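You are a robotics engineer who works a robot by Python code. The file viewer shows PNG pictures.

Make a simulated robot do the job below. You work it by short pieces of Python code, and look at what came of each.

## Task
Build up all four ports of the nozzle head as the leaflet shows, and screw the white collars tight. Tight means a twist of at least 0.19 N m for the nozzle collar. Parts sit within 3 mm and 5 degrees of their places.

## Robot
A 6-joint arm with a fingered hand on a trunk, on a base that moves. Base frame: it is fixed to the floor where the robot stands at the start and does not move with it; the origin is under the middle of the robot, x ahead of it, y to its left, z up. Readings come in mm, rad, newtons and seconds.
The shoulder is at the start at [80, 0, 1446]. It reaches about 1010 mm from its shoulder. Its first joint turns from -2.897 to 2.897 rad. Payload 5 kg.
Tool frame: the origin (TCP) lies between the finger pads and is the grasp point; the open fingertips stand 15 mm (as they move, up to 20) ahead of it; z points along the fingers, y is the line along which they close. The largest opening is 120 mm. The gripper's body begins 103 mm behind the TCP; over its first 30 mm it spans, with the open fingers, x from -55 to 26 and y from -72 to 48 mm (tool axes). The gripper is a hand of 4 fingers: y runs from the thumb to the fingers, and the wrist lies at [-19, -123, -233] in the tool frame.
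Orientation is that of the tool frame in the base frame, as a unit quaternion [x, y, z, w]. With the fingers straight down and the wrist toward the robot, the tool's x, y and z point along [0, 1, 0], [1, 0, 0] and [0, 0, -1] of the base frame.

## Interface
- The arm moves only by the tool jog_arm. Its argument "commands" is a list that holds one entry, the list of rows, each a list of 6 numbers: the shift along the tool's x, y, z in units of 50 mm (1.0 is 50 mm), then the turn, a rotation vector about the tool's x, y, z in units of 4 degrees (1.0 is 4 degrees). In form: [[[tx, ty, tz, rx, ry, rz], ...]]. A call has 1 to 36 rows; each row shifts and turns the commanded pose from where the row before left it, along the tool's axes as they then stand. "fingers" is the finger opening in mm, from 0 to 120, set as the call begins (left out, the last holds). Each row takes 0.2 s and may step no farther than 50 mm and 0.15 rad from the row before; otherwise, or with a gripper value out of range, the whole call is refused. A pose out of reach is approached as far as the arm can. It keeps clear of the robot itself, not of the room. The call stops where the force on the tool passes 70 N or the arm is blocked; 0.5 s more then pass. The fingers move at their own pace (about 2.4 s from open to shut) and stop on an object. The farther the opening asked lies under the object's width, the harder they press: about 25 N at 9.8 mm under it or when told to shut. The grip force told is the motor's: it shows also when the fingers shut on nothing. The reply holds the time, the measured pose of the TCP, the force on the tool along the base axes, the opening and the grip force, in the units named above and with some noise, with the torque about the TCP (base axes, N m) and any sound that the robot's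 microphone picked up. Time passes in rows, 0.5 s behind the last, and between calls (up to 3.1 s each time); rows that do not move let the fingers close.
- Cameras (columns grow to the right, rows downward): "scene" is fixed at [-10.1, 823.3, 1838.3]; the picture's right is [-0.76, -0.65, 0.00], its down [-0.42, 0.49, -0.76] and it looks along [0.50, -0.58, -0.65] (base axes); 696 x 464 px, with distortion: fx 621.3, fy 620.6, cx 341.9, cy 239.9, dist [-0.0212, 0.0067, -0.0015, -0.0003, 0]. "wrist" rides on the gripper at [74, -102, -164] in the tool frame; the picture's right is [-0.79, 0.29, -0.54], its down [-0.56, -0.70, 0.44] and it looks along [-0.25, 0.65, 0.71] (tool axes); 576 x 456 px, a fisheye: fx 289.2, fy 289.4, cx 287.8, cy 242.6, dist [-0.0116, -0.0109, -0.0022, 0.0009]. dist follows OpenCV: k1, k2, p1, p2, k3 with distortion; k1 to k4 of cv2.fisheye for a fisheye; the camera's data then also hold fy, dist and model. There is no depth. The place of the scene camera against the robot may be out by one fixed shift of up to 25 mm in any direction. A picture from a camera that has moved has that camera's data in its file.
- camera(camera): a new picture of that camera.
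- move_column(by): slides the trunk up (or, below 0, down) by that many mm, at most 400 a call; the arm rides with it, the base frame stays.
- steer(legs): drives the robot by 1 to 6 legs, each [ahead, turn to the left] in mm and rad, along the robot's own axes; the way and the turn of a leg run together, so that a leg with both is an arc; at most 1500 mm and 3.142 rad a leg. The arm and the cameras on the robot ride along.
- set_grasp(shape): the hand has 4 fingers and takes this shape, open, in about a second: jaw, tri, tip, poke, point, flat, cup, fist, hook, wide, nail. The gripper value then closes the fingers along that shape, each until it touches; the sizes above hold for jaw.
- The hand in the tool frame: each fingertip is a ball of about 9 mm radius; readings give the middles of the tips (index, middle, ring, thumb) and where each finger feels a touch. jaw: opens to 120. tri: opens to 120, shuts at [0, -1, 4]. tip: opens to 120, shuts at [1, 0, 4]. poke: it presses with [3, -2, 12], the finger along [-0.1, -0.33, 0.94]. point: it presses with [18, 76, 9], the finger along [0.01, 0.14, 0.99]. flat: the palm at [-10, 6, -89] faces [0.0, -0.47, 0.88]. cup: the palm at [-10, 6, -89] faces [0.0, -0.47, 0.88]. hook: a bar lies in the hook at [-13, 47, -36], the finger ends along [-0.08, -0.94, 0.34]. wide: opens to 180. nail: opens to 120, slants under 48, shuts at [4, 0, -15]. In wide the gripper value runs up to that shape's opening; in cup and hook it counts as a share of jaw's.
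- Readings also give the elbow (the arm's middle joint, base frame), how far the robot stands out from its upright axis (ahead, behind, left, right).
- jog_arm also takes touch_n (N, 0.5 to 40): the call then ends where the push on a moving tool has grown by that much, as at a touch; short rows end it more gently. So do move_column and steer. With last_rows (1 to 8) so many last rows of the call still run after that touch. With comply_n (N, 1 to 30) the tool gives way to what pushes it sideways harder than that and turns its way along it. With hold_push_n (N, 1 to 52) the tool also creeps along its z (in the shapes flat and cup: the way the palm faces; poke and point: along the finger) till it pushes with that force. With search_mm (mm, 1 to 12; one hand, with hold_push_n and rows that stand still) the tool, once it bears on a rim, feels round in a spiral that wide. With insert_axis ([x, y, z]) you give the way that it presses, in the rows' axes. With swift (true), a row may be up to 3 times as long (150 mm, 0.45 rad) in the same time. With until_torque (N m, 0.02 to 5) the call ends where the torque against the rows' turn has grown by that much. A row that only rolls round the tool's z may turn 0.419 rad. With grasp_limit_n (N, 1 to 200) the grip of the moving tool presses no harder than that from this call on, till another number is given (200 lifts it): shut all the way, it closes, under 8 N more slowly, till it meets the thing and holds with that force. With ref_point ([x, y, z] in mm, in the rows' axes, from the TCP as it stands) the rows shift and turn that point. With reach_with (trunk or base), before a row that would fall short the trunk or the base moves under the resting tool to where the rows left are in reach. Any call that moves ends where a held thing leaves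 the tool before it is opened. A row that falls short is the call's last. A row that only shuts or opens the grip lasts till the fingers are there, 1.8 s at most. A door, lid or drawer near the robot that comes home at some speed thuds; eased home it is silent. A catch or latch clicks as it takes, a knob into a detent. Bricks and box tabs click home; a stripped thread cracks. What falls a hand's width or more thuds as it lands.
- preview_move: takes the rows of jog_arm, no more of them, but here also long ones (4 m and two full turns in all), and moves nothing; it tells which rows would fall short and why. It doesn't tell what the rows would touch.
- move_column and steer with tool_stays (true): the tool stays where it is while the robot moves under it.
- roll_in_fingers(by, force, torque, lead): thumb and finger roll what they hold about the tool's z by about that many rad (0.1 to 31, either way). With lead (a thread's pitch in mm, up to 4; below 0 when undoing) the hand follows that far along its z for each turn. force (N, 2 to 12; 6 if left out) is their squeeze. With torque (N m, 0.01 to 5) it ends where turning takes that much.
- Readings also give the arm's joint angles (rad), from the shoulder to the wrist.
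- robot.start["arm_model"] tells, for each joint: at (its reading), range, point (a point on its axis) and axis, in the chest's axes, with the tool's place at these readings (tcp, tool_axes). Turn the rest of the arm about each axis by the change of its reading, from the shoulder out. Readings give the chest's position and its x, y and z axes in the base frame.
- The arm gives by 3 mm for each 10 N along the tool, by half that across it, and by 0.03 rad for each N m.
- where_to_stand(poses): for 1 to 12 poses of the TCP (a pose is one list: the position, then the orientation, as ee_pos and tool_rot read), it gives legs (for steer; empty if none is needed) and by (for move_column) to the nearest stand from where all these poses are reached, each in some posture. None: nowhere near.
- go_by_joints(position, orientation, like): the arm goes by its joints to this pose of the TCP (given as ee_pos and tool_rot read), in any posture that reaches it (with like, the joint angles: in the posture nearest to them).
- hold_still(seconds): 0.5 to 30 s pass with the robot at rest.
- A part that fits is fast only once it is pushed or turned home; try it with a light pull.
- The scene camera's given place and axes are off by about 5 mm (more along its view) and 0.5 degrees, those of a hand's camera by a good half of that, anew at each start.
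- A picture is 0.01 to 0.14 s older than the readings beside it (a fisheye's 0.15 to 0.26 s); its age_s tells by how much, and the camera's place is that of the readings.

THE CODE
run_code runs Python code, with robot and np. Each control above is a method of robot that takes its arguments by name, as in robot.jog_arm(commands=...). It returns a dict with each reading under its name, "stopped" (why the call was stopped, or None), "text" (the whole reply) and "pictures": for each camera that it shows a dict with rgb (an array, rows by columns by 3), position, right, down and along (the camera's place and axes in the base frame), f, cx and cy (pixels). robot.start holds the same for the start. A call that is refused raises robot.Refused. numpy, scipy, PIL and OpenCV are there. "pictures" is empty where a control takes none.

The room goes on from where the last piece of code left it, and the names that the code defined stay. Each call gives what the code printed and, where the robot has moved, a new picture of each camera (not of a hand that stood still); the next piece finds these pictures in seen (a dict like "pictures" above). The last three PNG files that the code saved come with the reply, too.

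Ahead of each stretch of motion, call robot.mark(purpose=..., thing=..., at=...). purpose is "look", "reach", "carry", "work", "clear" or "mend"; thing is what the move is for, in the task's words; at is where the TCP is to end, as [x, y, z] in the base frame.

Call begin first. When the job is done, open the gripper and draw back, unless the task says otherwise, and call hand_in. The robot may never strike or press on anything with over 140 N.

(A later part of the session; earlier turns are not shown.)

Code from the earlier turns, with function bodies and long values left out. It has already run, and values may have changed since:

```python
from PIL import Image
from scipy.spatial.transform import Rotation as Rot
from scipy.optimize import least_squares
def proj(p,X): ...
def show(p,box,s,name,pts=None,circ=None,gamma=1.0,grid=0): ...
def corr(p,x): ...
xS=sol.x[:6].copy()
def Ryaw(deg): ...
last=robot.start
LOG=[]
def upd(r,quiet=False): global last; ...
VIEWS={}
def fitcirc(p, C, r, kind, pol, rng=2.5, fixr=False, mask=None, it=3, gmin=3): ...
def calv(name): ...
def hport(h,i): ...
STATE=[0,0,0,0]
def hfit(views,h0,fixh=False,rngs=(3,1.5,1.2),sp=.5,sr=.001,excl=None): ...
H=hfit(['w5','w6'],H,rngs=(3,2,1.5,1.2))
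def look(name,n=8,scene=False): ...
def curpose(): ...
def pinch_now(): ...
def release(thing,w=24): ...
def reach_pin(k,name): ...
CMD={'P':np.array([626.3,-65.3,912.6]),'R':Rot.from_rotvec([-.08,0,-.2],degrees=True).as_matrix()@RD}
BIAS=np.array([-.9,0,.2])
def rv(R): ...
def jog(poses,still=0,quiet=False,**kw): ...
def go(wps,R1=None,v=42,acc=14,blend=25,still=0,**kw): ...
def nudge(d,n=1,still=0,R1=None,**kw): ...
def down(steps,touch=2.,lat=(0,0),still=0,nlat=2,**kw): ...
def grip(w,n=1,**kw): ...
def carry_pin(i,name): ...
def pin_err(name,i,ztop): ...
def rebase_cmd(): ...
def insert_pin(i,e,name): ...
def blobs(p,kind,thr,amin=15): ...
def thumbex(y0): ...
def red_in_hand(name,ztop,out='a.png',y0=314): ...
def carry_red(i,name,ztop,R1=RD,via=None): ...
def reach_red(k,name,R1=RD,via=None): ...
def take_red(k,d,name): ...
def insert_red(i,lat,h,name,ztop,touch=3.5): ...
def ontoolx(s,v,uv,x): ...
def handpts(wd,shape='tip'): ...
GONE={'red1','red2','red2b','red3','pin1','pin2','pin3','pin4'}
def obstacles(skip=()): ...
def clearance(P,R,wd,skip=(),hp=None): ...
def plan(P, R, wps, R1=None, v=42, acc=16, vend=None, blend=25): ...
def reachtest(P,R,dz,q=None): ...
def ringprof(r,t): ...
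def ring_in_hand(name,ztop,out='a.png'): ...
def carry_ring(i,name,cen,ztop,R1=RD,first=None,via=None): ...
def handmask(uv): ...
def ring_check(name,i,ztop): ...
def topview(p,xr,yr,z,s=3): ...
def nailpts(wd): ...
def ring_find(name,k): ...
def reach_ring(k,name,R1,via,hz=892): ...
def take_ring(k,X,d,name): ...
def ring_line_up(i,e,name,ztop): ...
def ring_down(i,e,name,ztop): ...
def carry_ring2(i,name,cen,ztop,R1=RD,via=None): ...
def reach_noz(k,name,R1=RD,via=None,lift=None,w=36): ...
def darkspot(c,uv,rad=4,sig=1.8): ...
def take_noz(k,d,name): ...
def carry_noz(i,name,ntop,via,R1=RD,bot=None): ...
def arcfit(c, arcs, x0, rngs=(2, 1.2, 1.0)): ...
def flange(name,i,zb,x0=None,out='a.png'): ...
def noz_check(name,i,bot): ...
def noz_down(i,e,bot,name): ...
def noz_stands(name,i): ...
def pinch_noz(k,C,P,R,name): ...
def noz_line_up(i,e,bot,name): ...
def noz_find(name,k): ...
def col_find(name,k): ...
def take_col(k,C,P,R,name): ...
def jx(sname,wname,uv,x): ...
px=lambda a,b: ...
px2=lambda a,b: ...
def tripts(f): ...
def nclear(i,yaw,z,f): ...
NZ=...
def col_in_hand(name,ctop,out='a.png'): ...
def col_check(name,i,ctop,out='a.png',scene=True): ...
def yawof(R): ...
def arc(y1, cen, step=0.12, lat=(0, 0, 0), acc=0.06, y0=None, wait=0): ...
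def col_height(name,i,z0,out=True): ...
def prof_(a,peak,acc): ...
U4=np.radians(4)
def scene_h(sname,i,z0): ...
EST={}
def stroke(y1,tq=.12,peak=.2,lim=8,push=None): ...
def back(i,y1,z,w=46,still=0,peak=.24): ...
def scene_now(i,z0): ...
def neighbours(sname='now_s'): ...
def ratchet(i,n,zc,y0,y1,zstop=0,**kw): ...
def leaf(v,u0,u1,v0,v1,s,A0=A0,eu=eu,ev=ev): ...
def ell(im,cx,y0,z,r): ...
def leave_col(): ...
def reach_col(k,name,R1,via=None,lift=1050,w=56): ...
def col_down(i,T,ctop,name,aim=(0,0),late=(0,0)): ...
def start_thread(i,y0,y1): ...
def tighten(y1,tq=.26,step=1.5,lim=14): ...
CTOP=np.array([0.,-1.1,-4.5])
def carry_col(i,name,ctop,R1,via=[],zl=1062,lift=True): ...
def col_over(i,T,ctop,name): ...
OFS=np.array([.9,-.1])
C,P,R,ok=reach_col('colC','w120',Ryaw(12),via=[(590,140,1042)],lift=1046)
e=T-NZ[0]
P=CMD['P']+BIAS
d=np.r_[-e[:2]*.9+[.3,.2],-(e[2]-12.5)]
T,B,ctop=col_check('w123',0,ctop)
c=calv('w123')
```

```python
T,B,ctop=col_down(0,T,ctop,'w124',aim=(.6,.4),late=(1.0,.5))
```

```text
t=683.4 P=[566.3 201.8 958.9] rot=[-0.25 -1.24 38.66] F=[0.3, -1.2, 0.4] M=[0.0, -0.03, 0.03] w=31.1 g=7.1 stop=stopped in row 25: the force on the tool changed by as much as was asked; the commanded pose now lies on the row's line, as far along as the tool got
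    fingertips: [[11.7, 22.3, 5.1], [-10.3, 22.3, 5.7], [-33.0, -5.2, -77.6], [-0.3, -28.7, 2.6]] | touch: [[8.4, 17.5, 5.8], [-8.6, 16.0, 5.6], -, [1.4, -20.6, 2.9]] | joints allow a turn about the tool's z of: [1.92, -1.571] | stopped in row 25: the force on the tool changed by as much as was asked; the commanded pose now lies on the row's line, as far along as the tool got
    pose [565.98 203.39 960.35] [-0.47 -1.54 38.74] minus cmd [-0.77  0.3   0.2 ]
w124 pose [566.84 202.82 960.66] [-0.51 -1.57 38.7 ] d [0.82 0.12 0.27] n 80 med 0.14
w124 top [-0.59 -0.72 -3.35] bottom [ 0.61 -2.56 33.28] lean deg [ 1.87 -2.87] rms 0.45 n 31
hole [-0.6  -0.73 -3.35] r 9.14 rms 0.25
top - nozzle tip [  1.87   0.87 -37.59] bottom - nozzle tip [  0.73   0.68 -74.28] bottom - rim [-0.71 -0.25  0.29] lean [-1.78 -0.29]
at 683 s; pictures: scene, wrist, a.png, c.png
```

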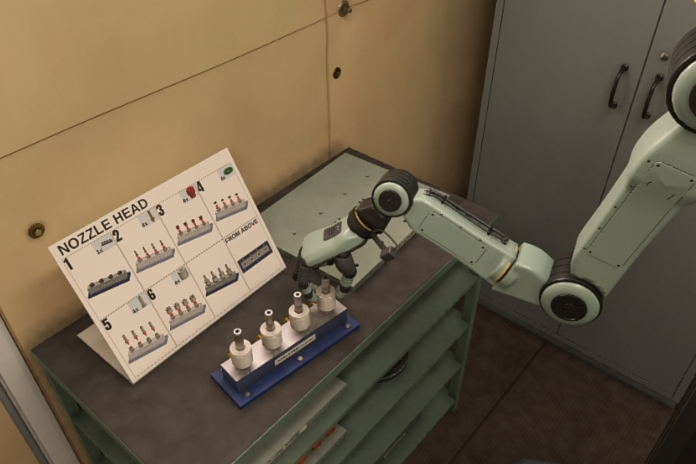

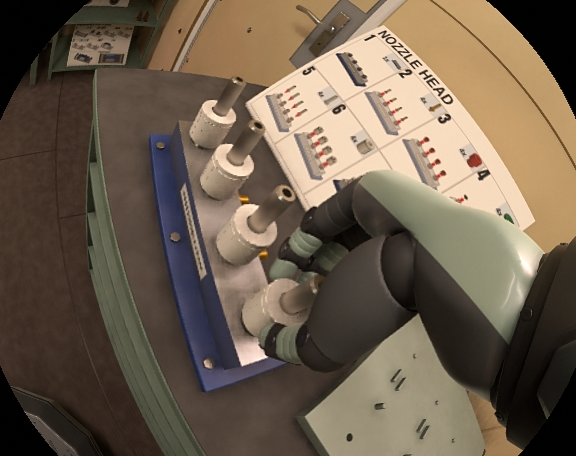

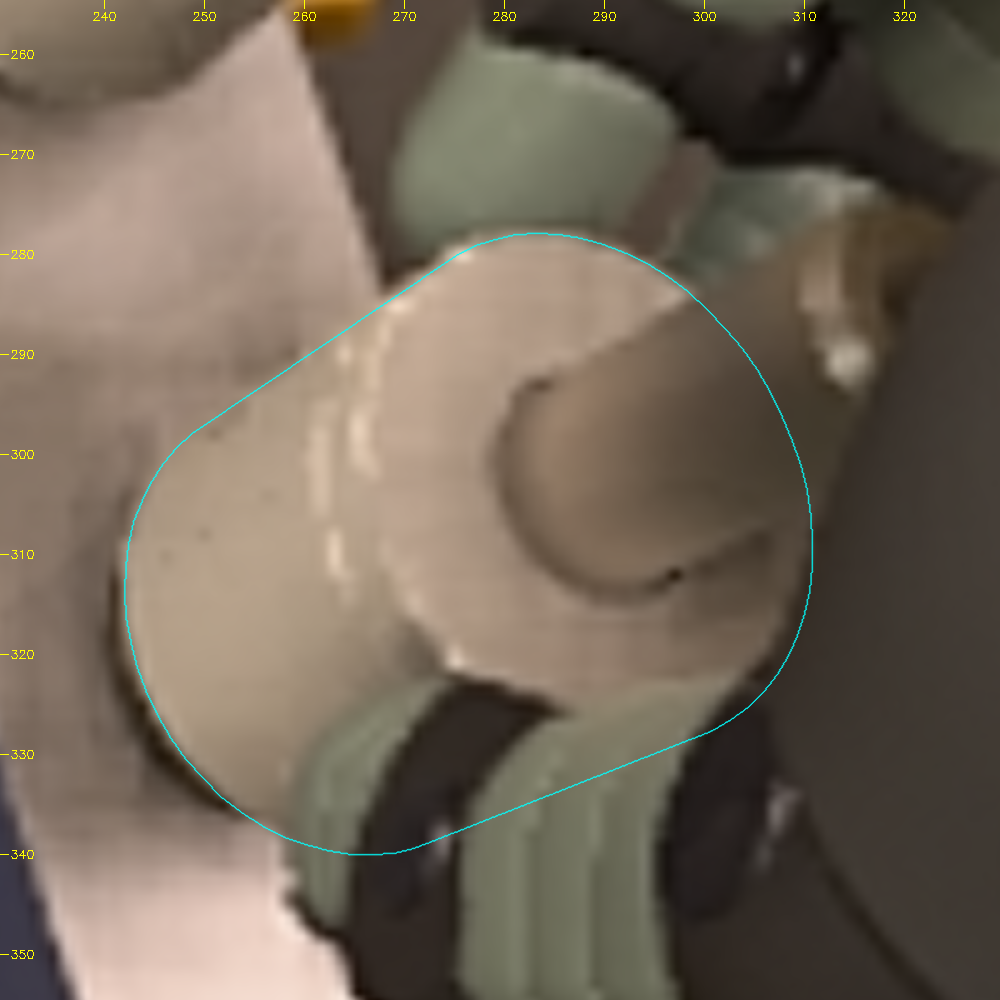

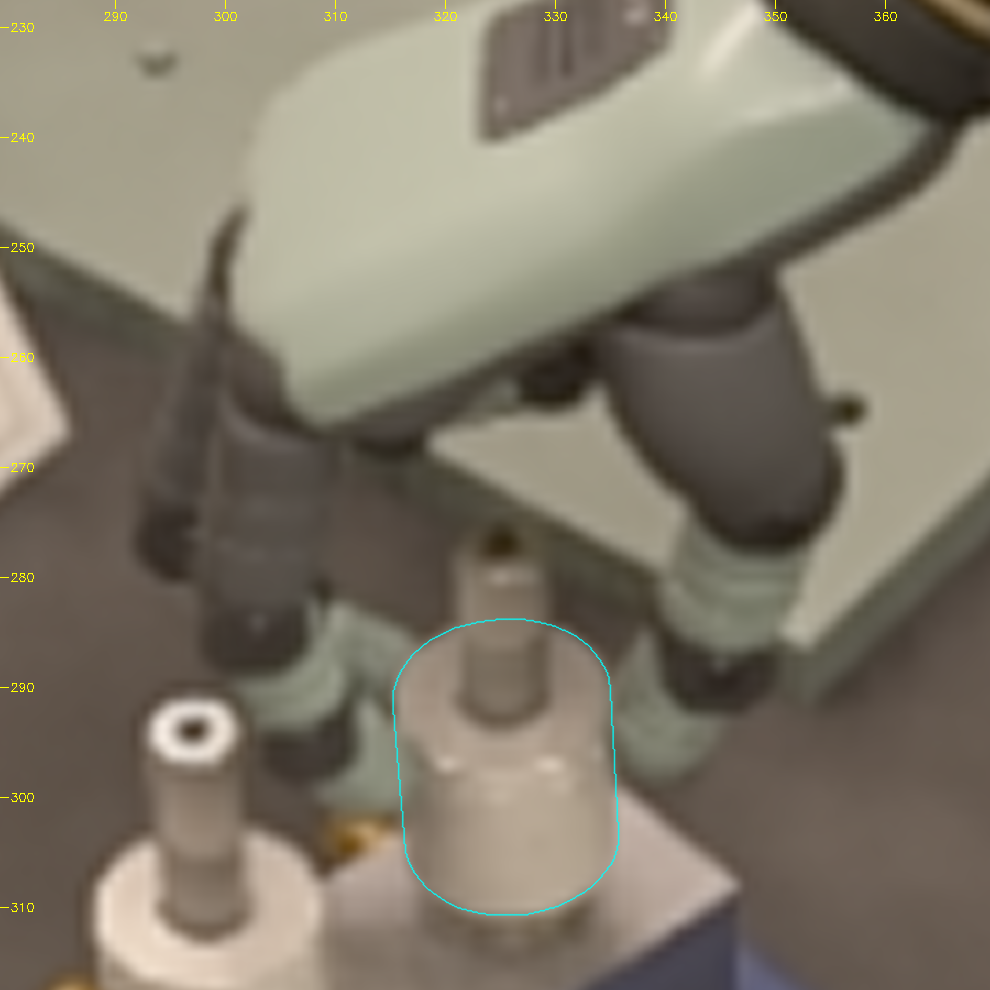

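```python
r=robot.preview_move(commands=[[[0,0,0,0,0,2.]]*13]); print(r['text'])
```

```text
every row is in reach
fingertips at the last pose, as now bent (base frame): [[586.0, 187.0, 954.0], [565.0, 178.0, 954.0], [532.0, 193.0, 1036.0], [554.0, 228.0, 956.0]]
at 683 s; pictures: scene, wrist
```

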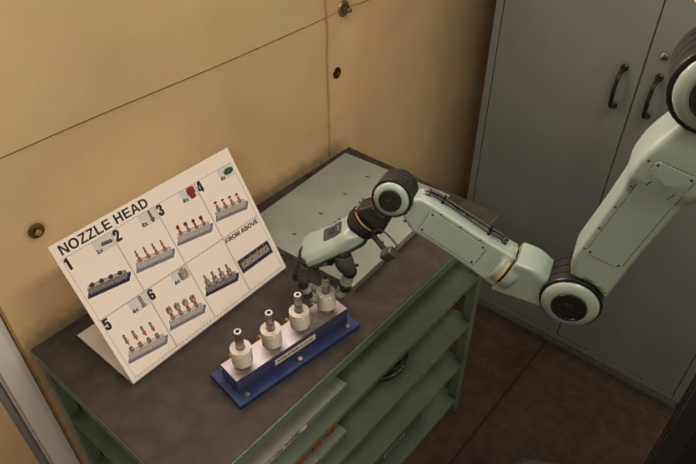

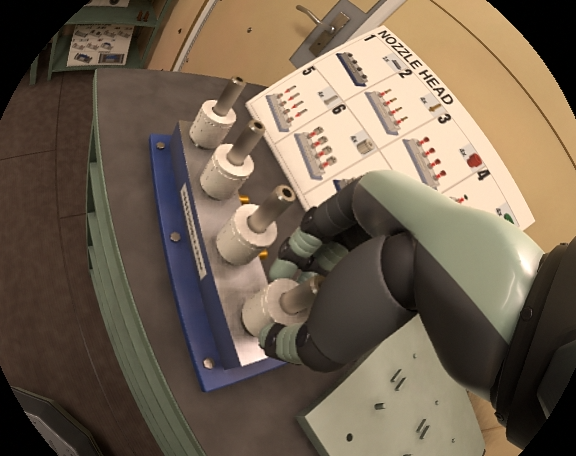

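```python
def back(i,y1,z,w=46,still=0,peak=.24):
    P,R=curpose(); a=np.radians(yawof(R)-y1); ws=prof_(a,peak,.12)
    d=np.r_[hport(H,i)[:2]+OFS,z]-EST['P']; d[:2]*=.6; dt=R.T@d/50
    tilt=Rot.from_matrix(R.T@Ryaw(yawof(R))).as_rotvec(); tilt*=.85 if np.linalg.norm(tilt)>np.radians(.9) else .3
    rows=[[0.]*6]+[[0,0,0,0,0,float(x/U4)] for x in ws]+[[0.]*6]*still
    rows[1][:3]=[float(v) for v in dt]; rows[1][3:5]=[float(v/U4) for v in tilt[:2]]
    r=upd(robot.jog_arm(commands=[rows],fingers=w),True); P,R=curpose(); rebase_cmd()
    print('t=%.1f back to %.1f'%(r['clock'],yawof(R)),'off axis',(P-hport(H,i))[:2],'z %.1f'%P[2],'tilt',rv(R)[:2],'F',r['contact_force'],'w',r['width'],r['stopped'] or '',end=' ')
OFS=np.array([.7,-.2])
zc,st=start_thread(0,40,-58)
if not st and zc<963.35 and not last['stopped']:
    zc,st=ratchet(0,11,zc,40,-58,zstop=957.2)
neighbours()
```

```text
collar top at start 963.85
t=687.0 P=[567.2 201.3 957.1] rot=[ -1.61  -0.59 -57.84] F=[0.6, 0.1, 4.9] M=[0.04, -0.02, 0.04] w=29.4 g=7.1 stop=None
    fingertips: [[11.7, 22.3, 5.1], [-10.3, 22.3, 5.7], [-33.0, -5.2, -77.6], [1.5, -27.9, 3.5]] | touch: [[8.0, 17.2, 4.7], [-8.4, 16.4, 5.9], -, [0.2, -19.4, 4.7]] | joints allow a turn about the tool's z of: [0.175, -3.142]
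    pose [566.79 201.61 959.32] [ -1.6   -0.64 -57.84] minus cmd [ 0.27 -0.66  0.2 ]
t=691.3 back to 40.3 off axis [ 0.6  -0.98] z 957.6 tilt [-0.44  0.34] F [0.5, -0.5, 0.3] w 45.7  collar top 963.28
t=695.3 stroke to -58.4 mean P [566.16 200.74 955.17] F [-3.9, 1.1, 3.2] M [0.02, 0.03, 0.04] w 30.7  
t=698.8 back to 40.1 off axis [ 1.77 -0.69] z 958.6 tilt [-0.43  0.05] F [-0.6, 0.3, -0.5] w 46.2  collar top 962.44
t=702.0 stroke to -58.4 mean P [567.31 200.81 958.09] F [-1.2, -0.8, -0.1] M [0.0, 0.02, 0.03] w 30.3  
t=705.4 back to 40.7 off axis [ 0.88 -0.95] z 958.0 tilt [0.02 0.04] F [-0.8, -1.0, -0.4] w 46.0  collar top 961.91
t=708.5 stroke to -58.4 mean P [566.74 200.96 957.47] F [-1.2, 0.8, 0.1] M [0.0, 0.01, 0.04] w 30.0  
t=712.0 back to 40.4 off axis [0.42 0.67] z 958.5 tilt [0.2  0.01] F [0.3, 0.2, 0.4] w 46.0  collar top 961.60
t=715.4 stroke to -58.4 mean P [566.81 202.19 957.76] F [-0.4, -1.0, 0.8] M [-0.02, 0.01, 0.05] w 30.8  
t=718.8 back to 40.2 off axis [ 1.04 -0.76] z 956.0 tilt [0.1  0.06] F [0.1, -0.1, -1.0] w 47.0  collar top 961.12
t=722.1 stroke to -58.0 mean P [567.19 200.92 956.06] F [-1.3, -1.2, -0.1] M [0.0, 0.01, 0.04] w 31.9  
t=725.4 back to 40.2 off axis [1.02 1.99] z 957.3 tilt [-0.01 -0.18] F [0.1, 0.0, 1.0] w 46.9  collar top 960.38
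t=729.0 stroke to -58.4 mean P [567.27 203.03 956.99] F [1.9, -4.3, 2.0] M [-0.06, -0.02, 0.06] w 29.5  
t=733.2 back to 40.2 off axis [0.21 0.5 ] z 954.1 tilt [-0.01 -0.26] F [0.9, 0.1, 0.1] w 45.2  collar top 959.89
t=736.6 stroke to -58.0 mean P [566.58 201.98 954.22] F [-0.4, 0.7, 0.0] M [0.02, -0.02, 0.05] w 30.8  
t=740.1 back to 40.3 off axis [0.98 0.64] z 956.1 tilt [ 0.28 -0.18] F [-0.1, -0.5, 0.4] w 45.2  collar top 959.23
t=743.1 stroke to -58.3 mean P [566.77 201.88 955.79] F [-4.4, 0.4, 0.3] M [0.02, 0.02, 0.09] w 30.3  
t=746.8 back to 39.9 off axis [ 0.55 -0.44] z 954.5 tilt [ 0.15 -0.27] F [0.0, -0.7, 1.1] w 45.1  collar top 958.83
t=749.8 stroke to -58.0 mean P [566.21 201.71 953.81] F [-3.7, -0.6, -0.1] M [-0.04, -0.01, 0.04] w 30.4  
t=753.2 back to 40.1 off axis [0.84 0.36] z 954.8 tilt [0.18 0.09] F [0.3, -0.4, -0.8] w 46.1  collar top 958.42
t=756.7 stroke to -58.4 mean P [566.63 201.92 954.58] F [-2.9, 0.3, -0.3] M [0.03, 0.01, 0.01] w 30.7  
t=760.0 back to 40.4 off axis [1.11 0.18] z 952.8 tilt [0.24 0.05] F [0.0, 0.7, 0.1] w 46.8  collar top 957.85
t=763.6 stroke to -58.0 mean P [567.6 202.4 953.2] F [0.9, 1.2, 0.8] M [-0.02, 0.0, 0.13] w 31.3  
t=767.1 back to 40.2 off axis [ 0.92 -0.11] z 953.6 tilt [ 0.05 -0.08] F [-0.3, -0.5, 0.1] w 46.3  collar top 957.54
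t=769.8 stroke to 1.0 mean P [567.   199.79 952.92] F [0.1, -3.9, -0.2] M [-0.03, -0.04, 0.2] w 29.4 stopped in row 6: the torque grew by the amount asked; the commanded pose is now the measured one
at 770 s; pictures: scene, wrist, c.png
```

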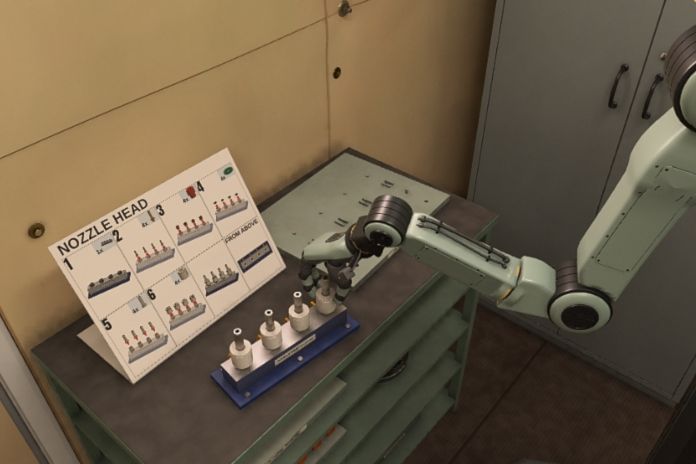

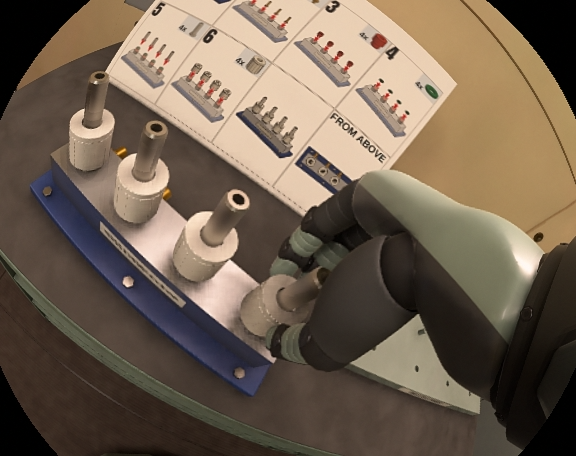

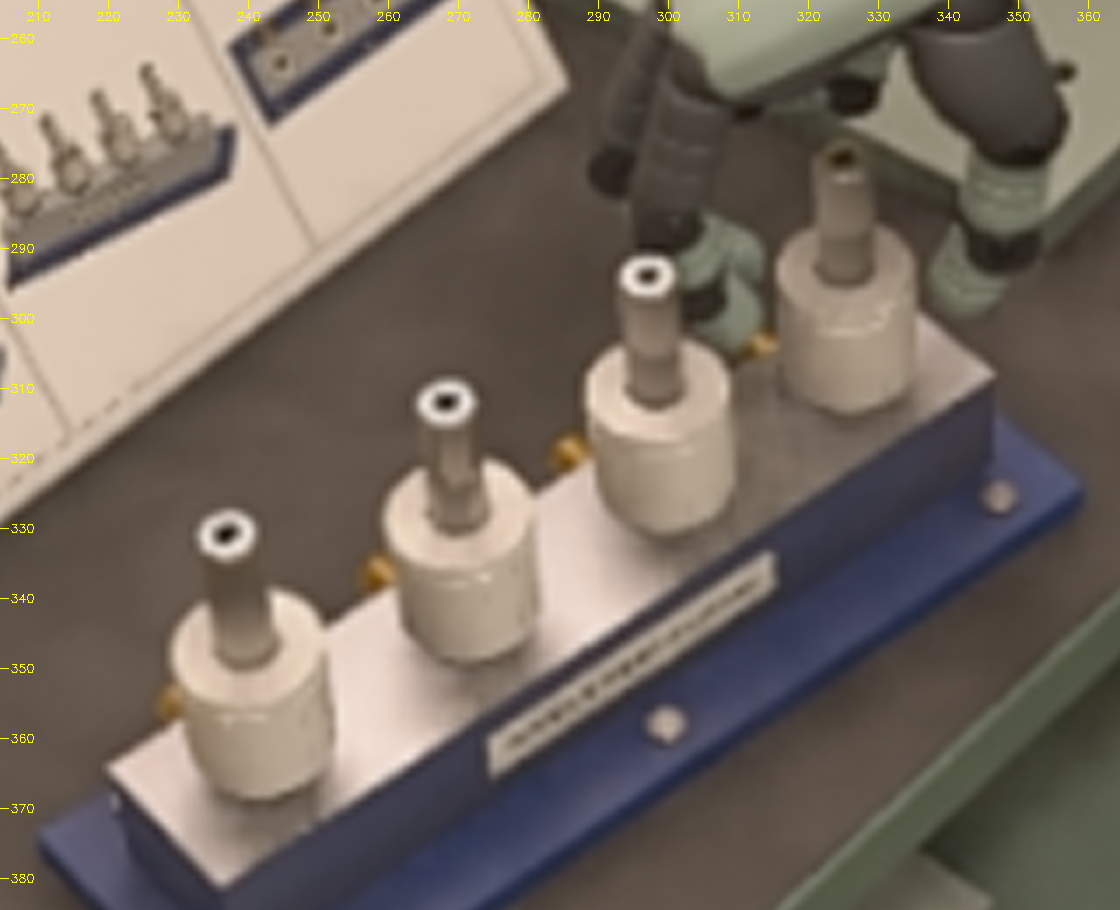

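```python
st=tighten(-25,tq=.12,step=1.2)
```

```text
t=772.4 P=[567.5 196.5 951.9] rot=[ 0.24 -0.24 -2.11] F=[-0.1, -2.4, 1.1] M=[-0.02, -0.02, 0.33] w=29.1 g=14.3 stop=stopped in row 6: the torque grew by the amount asked; the commanded pose is now the measured one
    fingertips: [[12.0, 23.6, 5.1], [-10.9, 19.8, 3.8], [-33.2, -5.5, -78.2], [-1.7, -26.4, 3.3]] | touch: [[9.3, 18.3, 4.9], [-6.4, 13.6, 3.9], -, [0.7, -19.1, 2.9]] | joints allow a turn about the tool's z of: [1.222, -2.269] | stopped in row 6: the torque grew by the amount asked; the commanded pose is now the measured one
turned 3.0 deg ["joints allow a turn about the tool's z of: [1.222, -2.269]", 'stopped in row 6: the torque grew by the amount asked; the commanded pose is now the measured one']
at 772 s; pictures: scene, wrist
```

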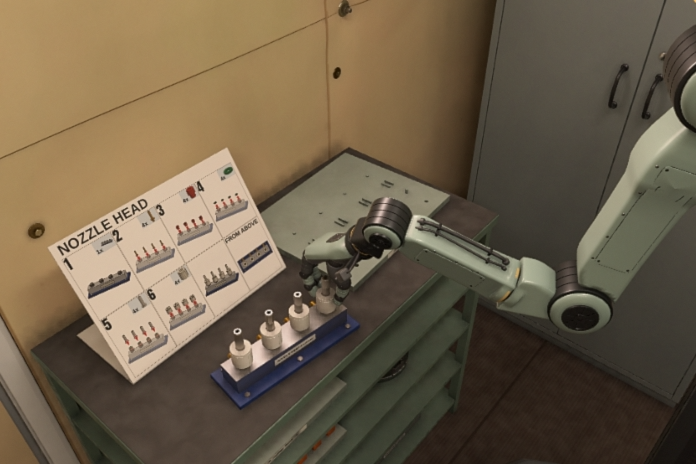

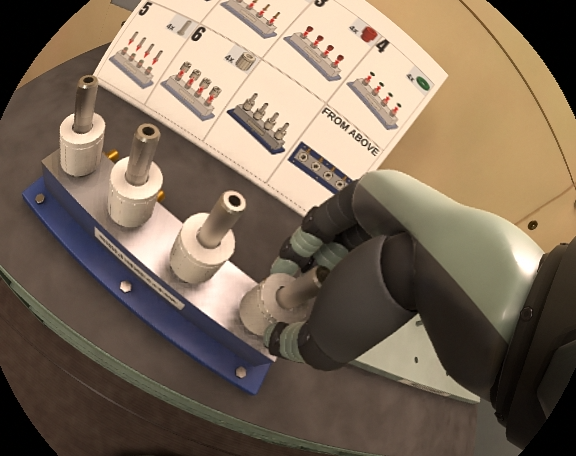

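```python
STATE[0]=3
robot.mark(purpose='clear',thing='white collar',at=[575.,105.,1075.])
grip(60,n=1); rebase_cmd(); P=CMD['P']+BIAS
go([np.r_[P[:2],1055],(575,105,1075)],None,still=3,blend=22,acc=12)
look('w125',n=12,scene=True); hfit(['w125'],H,fixh=True,sp=.5)
s=corr(VIEWS['w125_s'],xS); c=calv('w125')
print('collar tops',[round(scene_h('w125_s',i,957.6),2) for i in range(4)])
for j in range(4):
    T0=hport(H,j)+[0,0,74.6]; a=fitcirc(c,T0,3.8,'R',1,rng=2); b=fitcirc(s,T0,3.8,'R',1,rng=1.5)
    X=least_squares(lambda X:np.r_[proj(c,X)[0]-a['uv'],proj(s,X)[0]-b['uv']],T0).x; print('port',j+1,'nozzle tip - nominal',X-T0)
show(s,(205,255,365,415),7,'b.png',grid=10,gamma=.8); show(c,(20,110,300,340),4,'a.png')
first=robot.start['pictures']['scene']['rgb'].astype(np.float32); Image.fromarray(np.hstack([first.astype(np.uint8),s['rgb']])).save('c.png')
print(sorted(set(l.split(':')[0] for r in LOG for l in r['text'].split('\n'))))
```

```text
t=774.0 P=[566.5 198.6 951.2] rot=[ 0.49 -0.16 -2.43] F=[0.5, 0.3, -1.0] M=[0.01, -0.01, -0.05] w=59.8 g=0.2 stop=None
    mean force: [0.03, -0.79, 0.04] | fingertips: [[13.0, 38.9, 4.1], [-10.9, 38.8, 4.9], [-33.4, -9.1, -65.9], [-0.9, -41.1, 3.0]] | joints allow a turn about the tool's z of: [1.222, -2.269]
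    pose [565.84 197.85 952.45] [ 0.22 -0.23 -2.42] minus cmd [-1.65 -4.01 -1.01]
t=776.2 P=[ 575.9  104.4 1074.4] rot=[ 0.49 -0.16 -2.43] F=[-0.8, 0.4, 0.3] M=[-0.02, 0.02, -0.01] w=59.9 g=0.1 stop=None
    mean force: [0.05, -0.32, 0.0] | fingertips: [[13.0, 38.9, 4.1], [-10.9, 38.8, 4.9], [-33.2, -9.3, -64.7], [-0.9, -41.1, 3.0]] | joints allow a turn about the tool's z of: [0.873, -1.396]
    pose [ 575.63  104.89 1075.61] [ 0.18 -0.16 -2.42] minus cmd [-0.27 -0.11  0.81]
w125 pose [ 576.31  104.88 1075.88] [ 0.18 -0.19 -2.43] d [ 0.26 -0.54  0.22] n 81 med 0.06
collar tops [np.float64(957.58), np.float64(957.83), np.float64(957.86), np.float64(957.46)]
port 1 nozzle tip - nominal [-0.7   0.36  0.02]
port 2 nozzle tip - nominal [0.15 0.22 0.01]
port 3 nozzle tip - nominal [-0.72 -0.13  0.04]
port 4 nozzle tip - nominal [ 0.41 -0.09 -0.29]
['chest axes', 'chest position', 'clock', 'contact_force', 'ee_pos', 'elbow', 'fingertips', 'gripper_force', 'joint angles', "joints allow a turn about the tool's z of", 'mean force', 'moment', 'robot x, y, heading', 'shape', 'stands out', 'stopped in row 10', 'stopped in row 11', 'stopped in row 12', 'stopped in row 13', 'stopped in row 14', 'stopped in row 15', 'stopped in row 17', 'stopped in row 21', 'stopped in row 22', 'stopped in row 24', 'stopped in row 25', 'stopped in row 4', 'stopped in row 5', 'stopped in row 6', 'stopped in row 8', 'stopped in row 9', 'the tool went since the first touch', 'tool_rot', 'touch', 'trunk travel left (down, up)', 'width']
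at 776 s; pictures: scene, wrist, b.png, a.png, c.png
```

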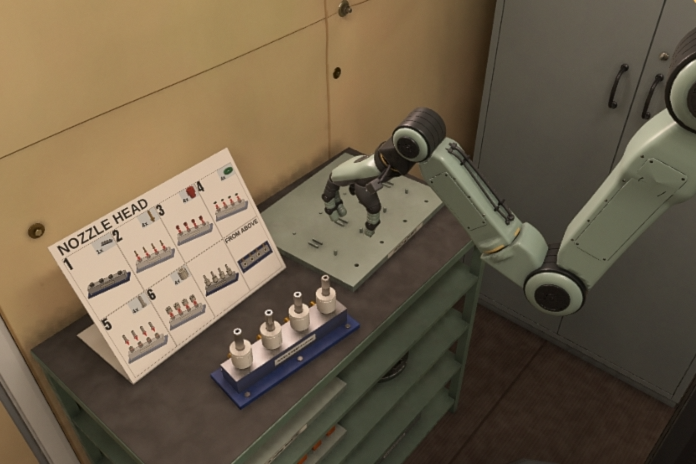

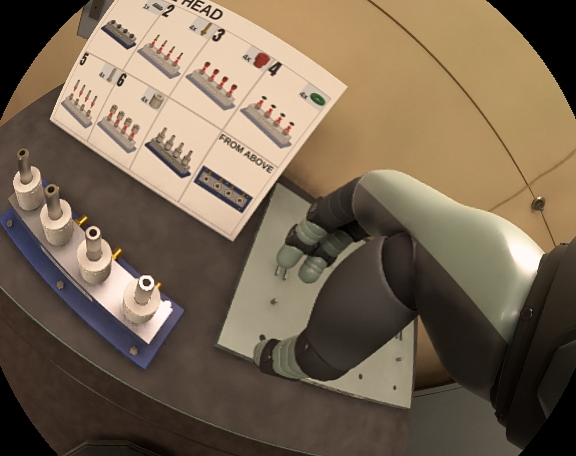

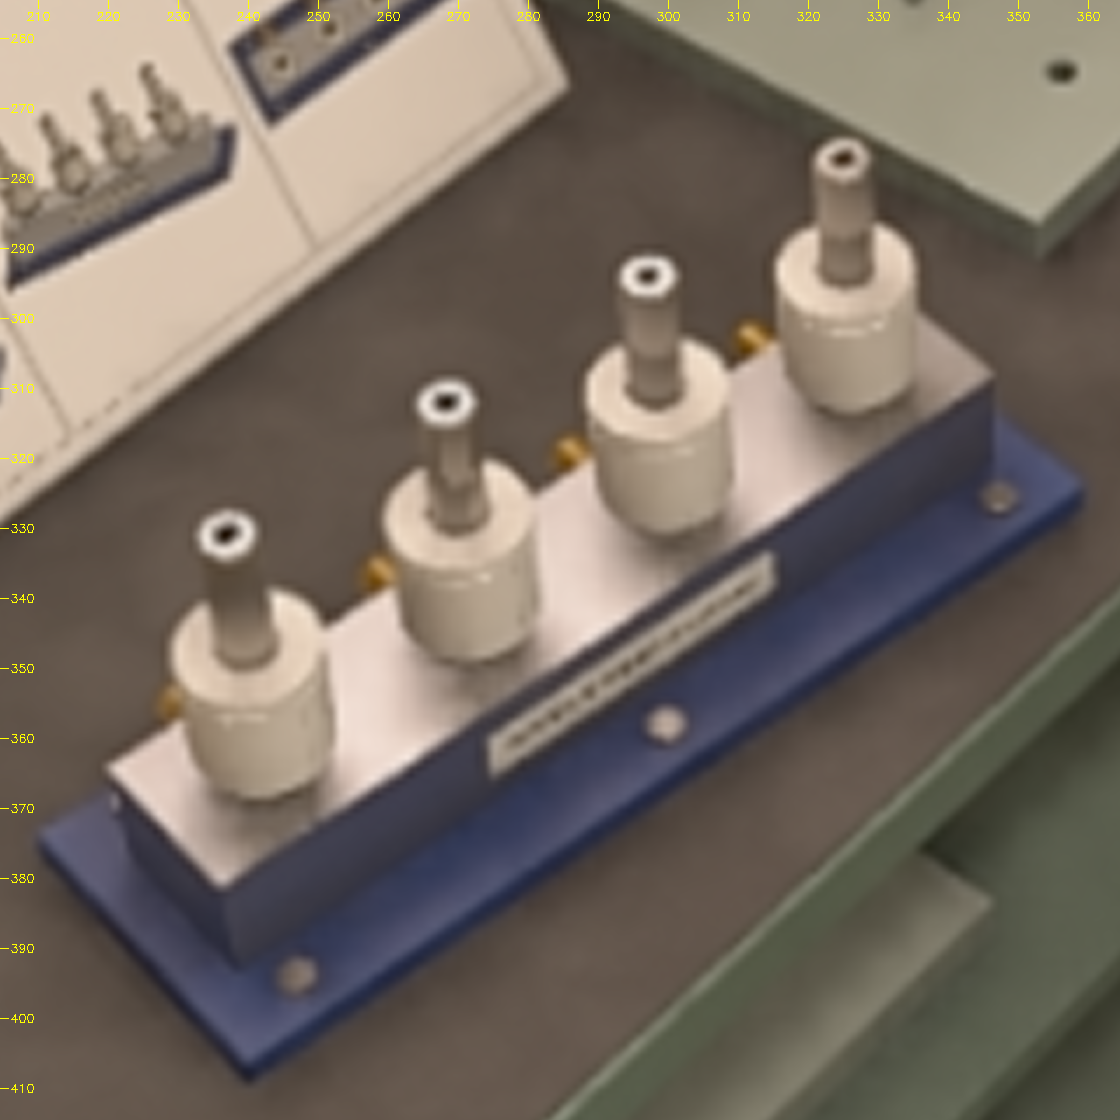

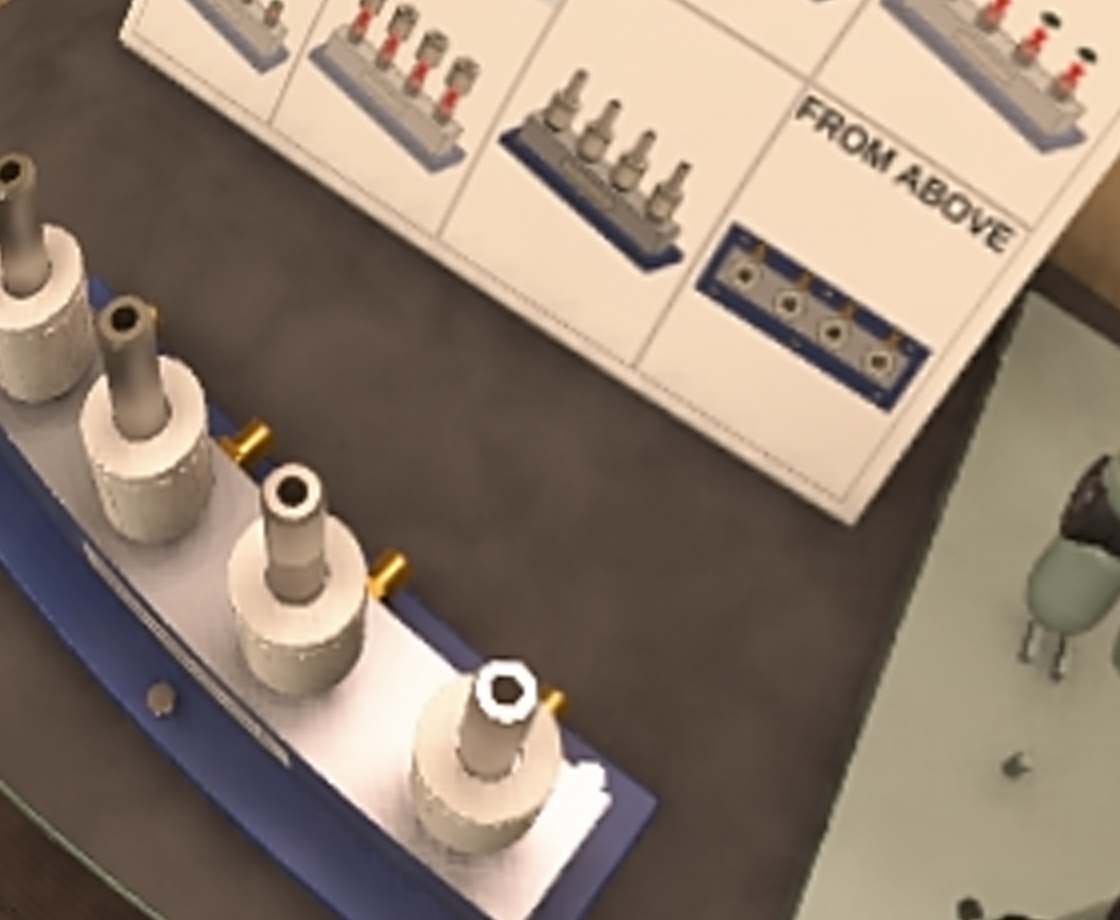

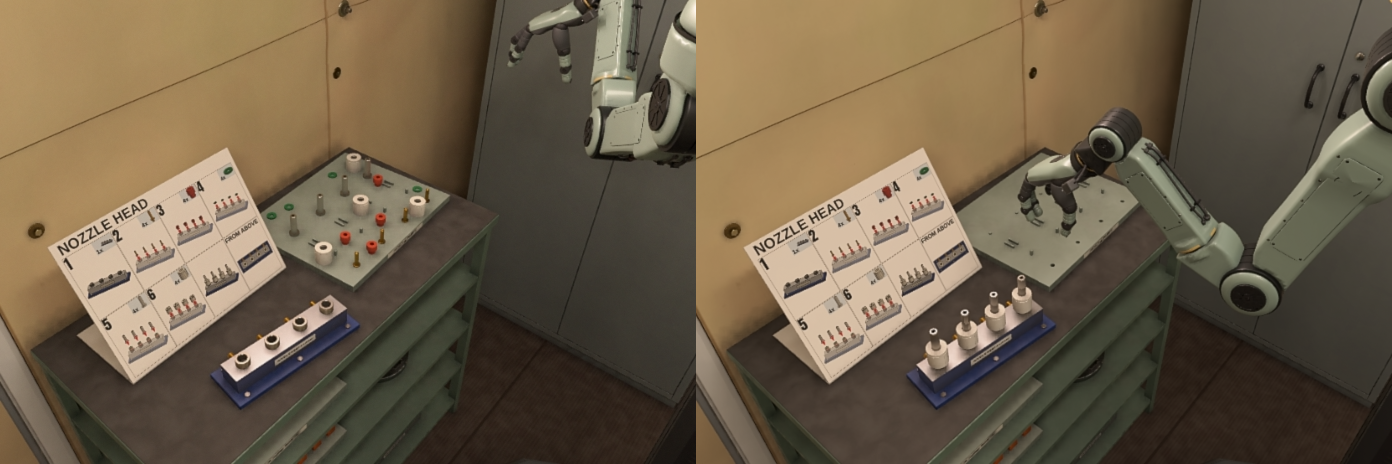

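Request:
hand_in()

```text
Handed in.
```

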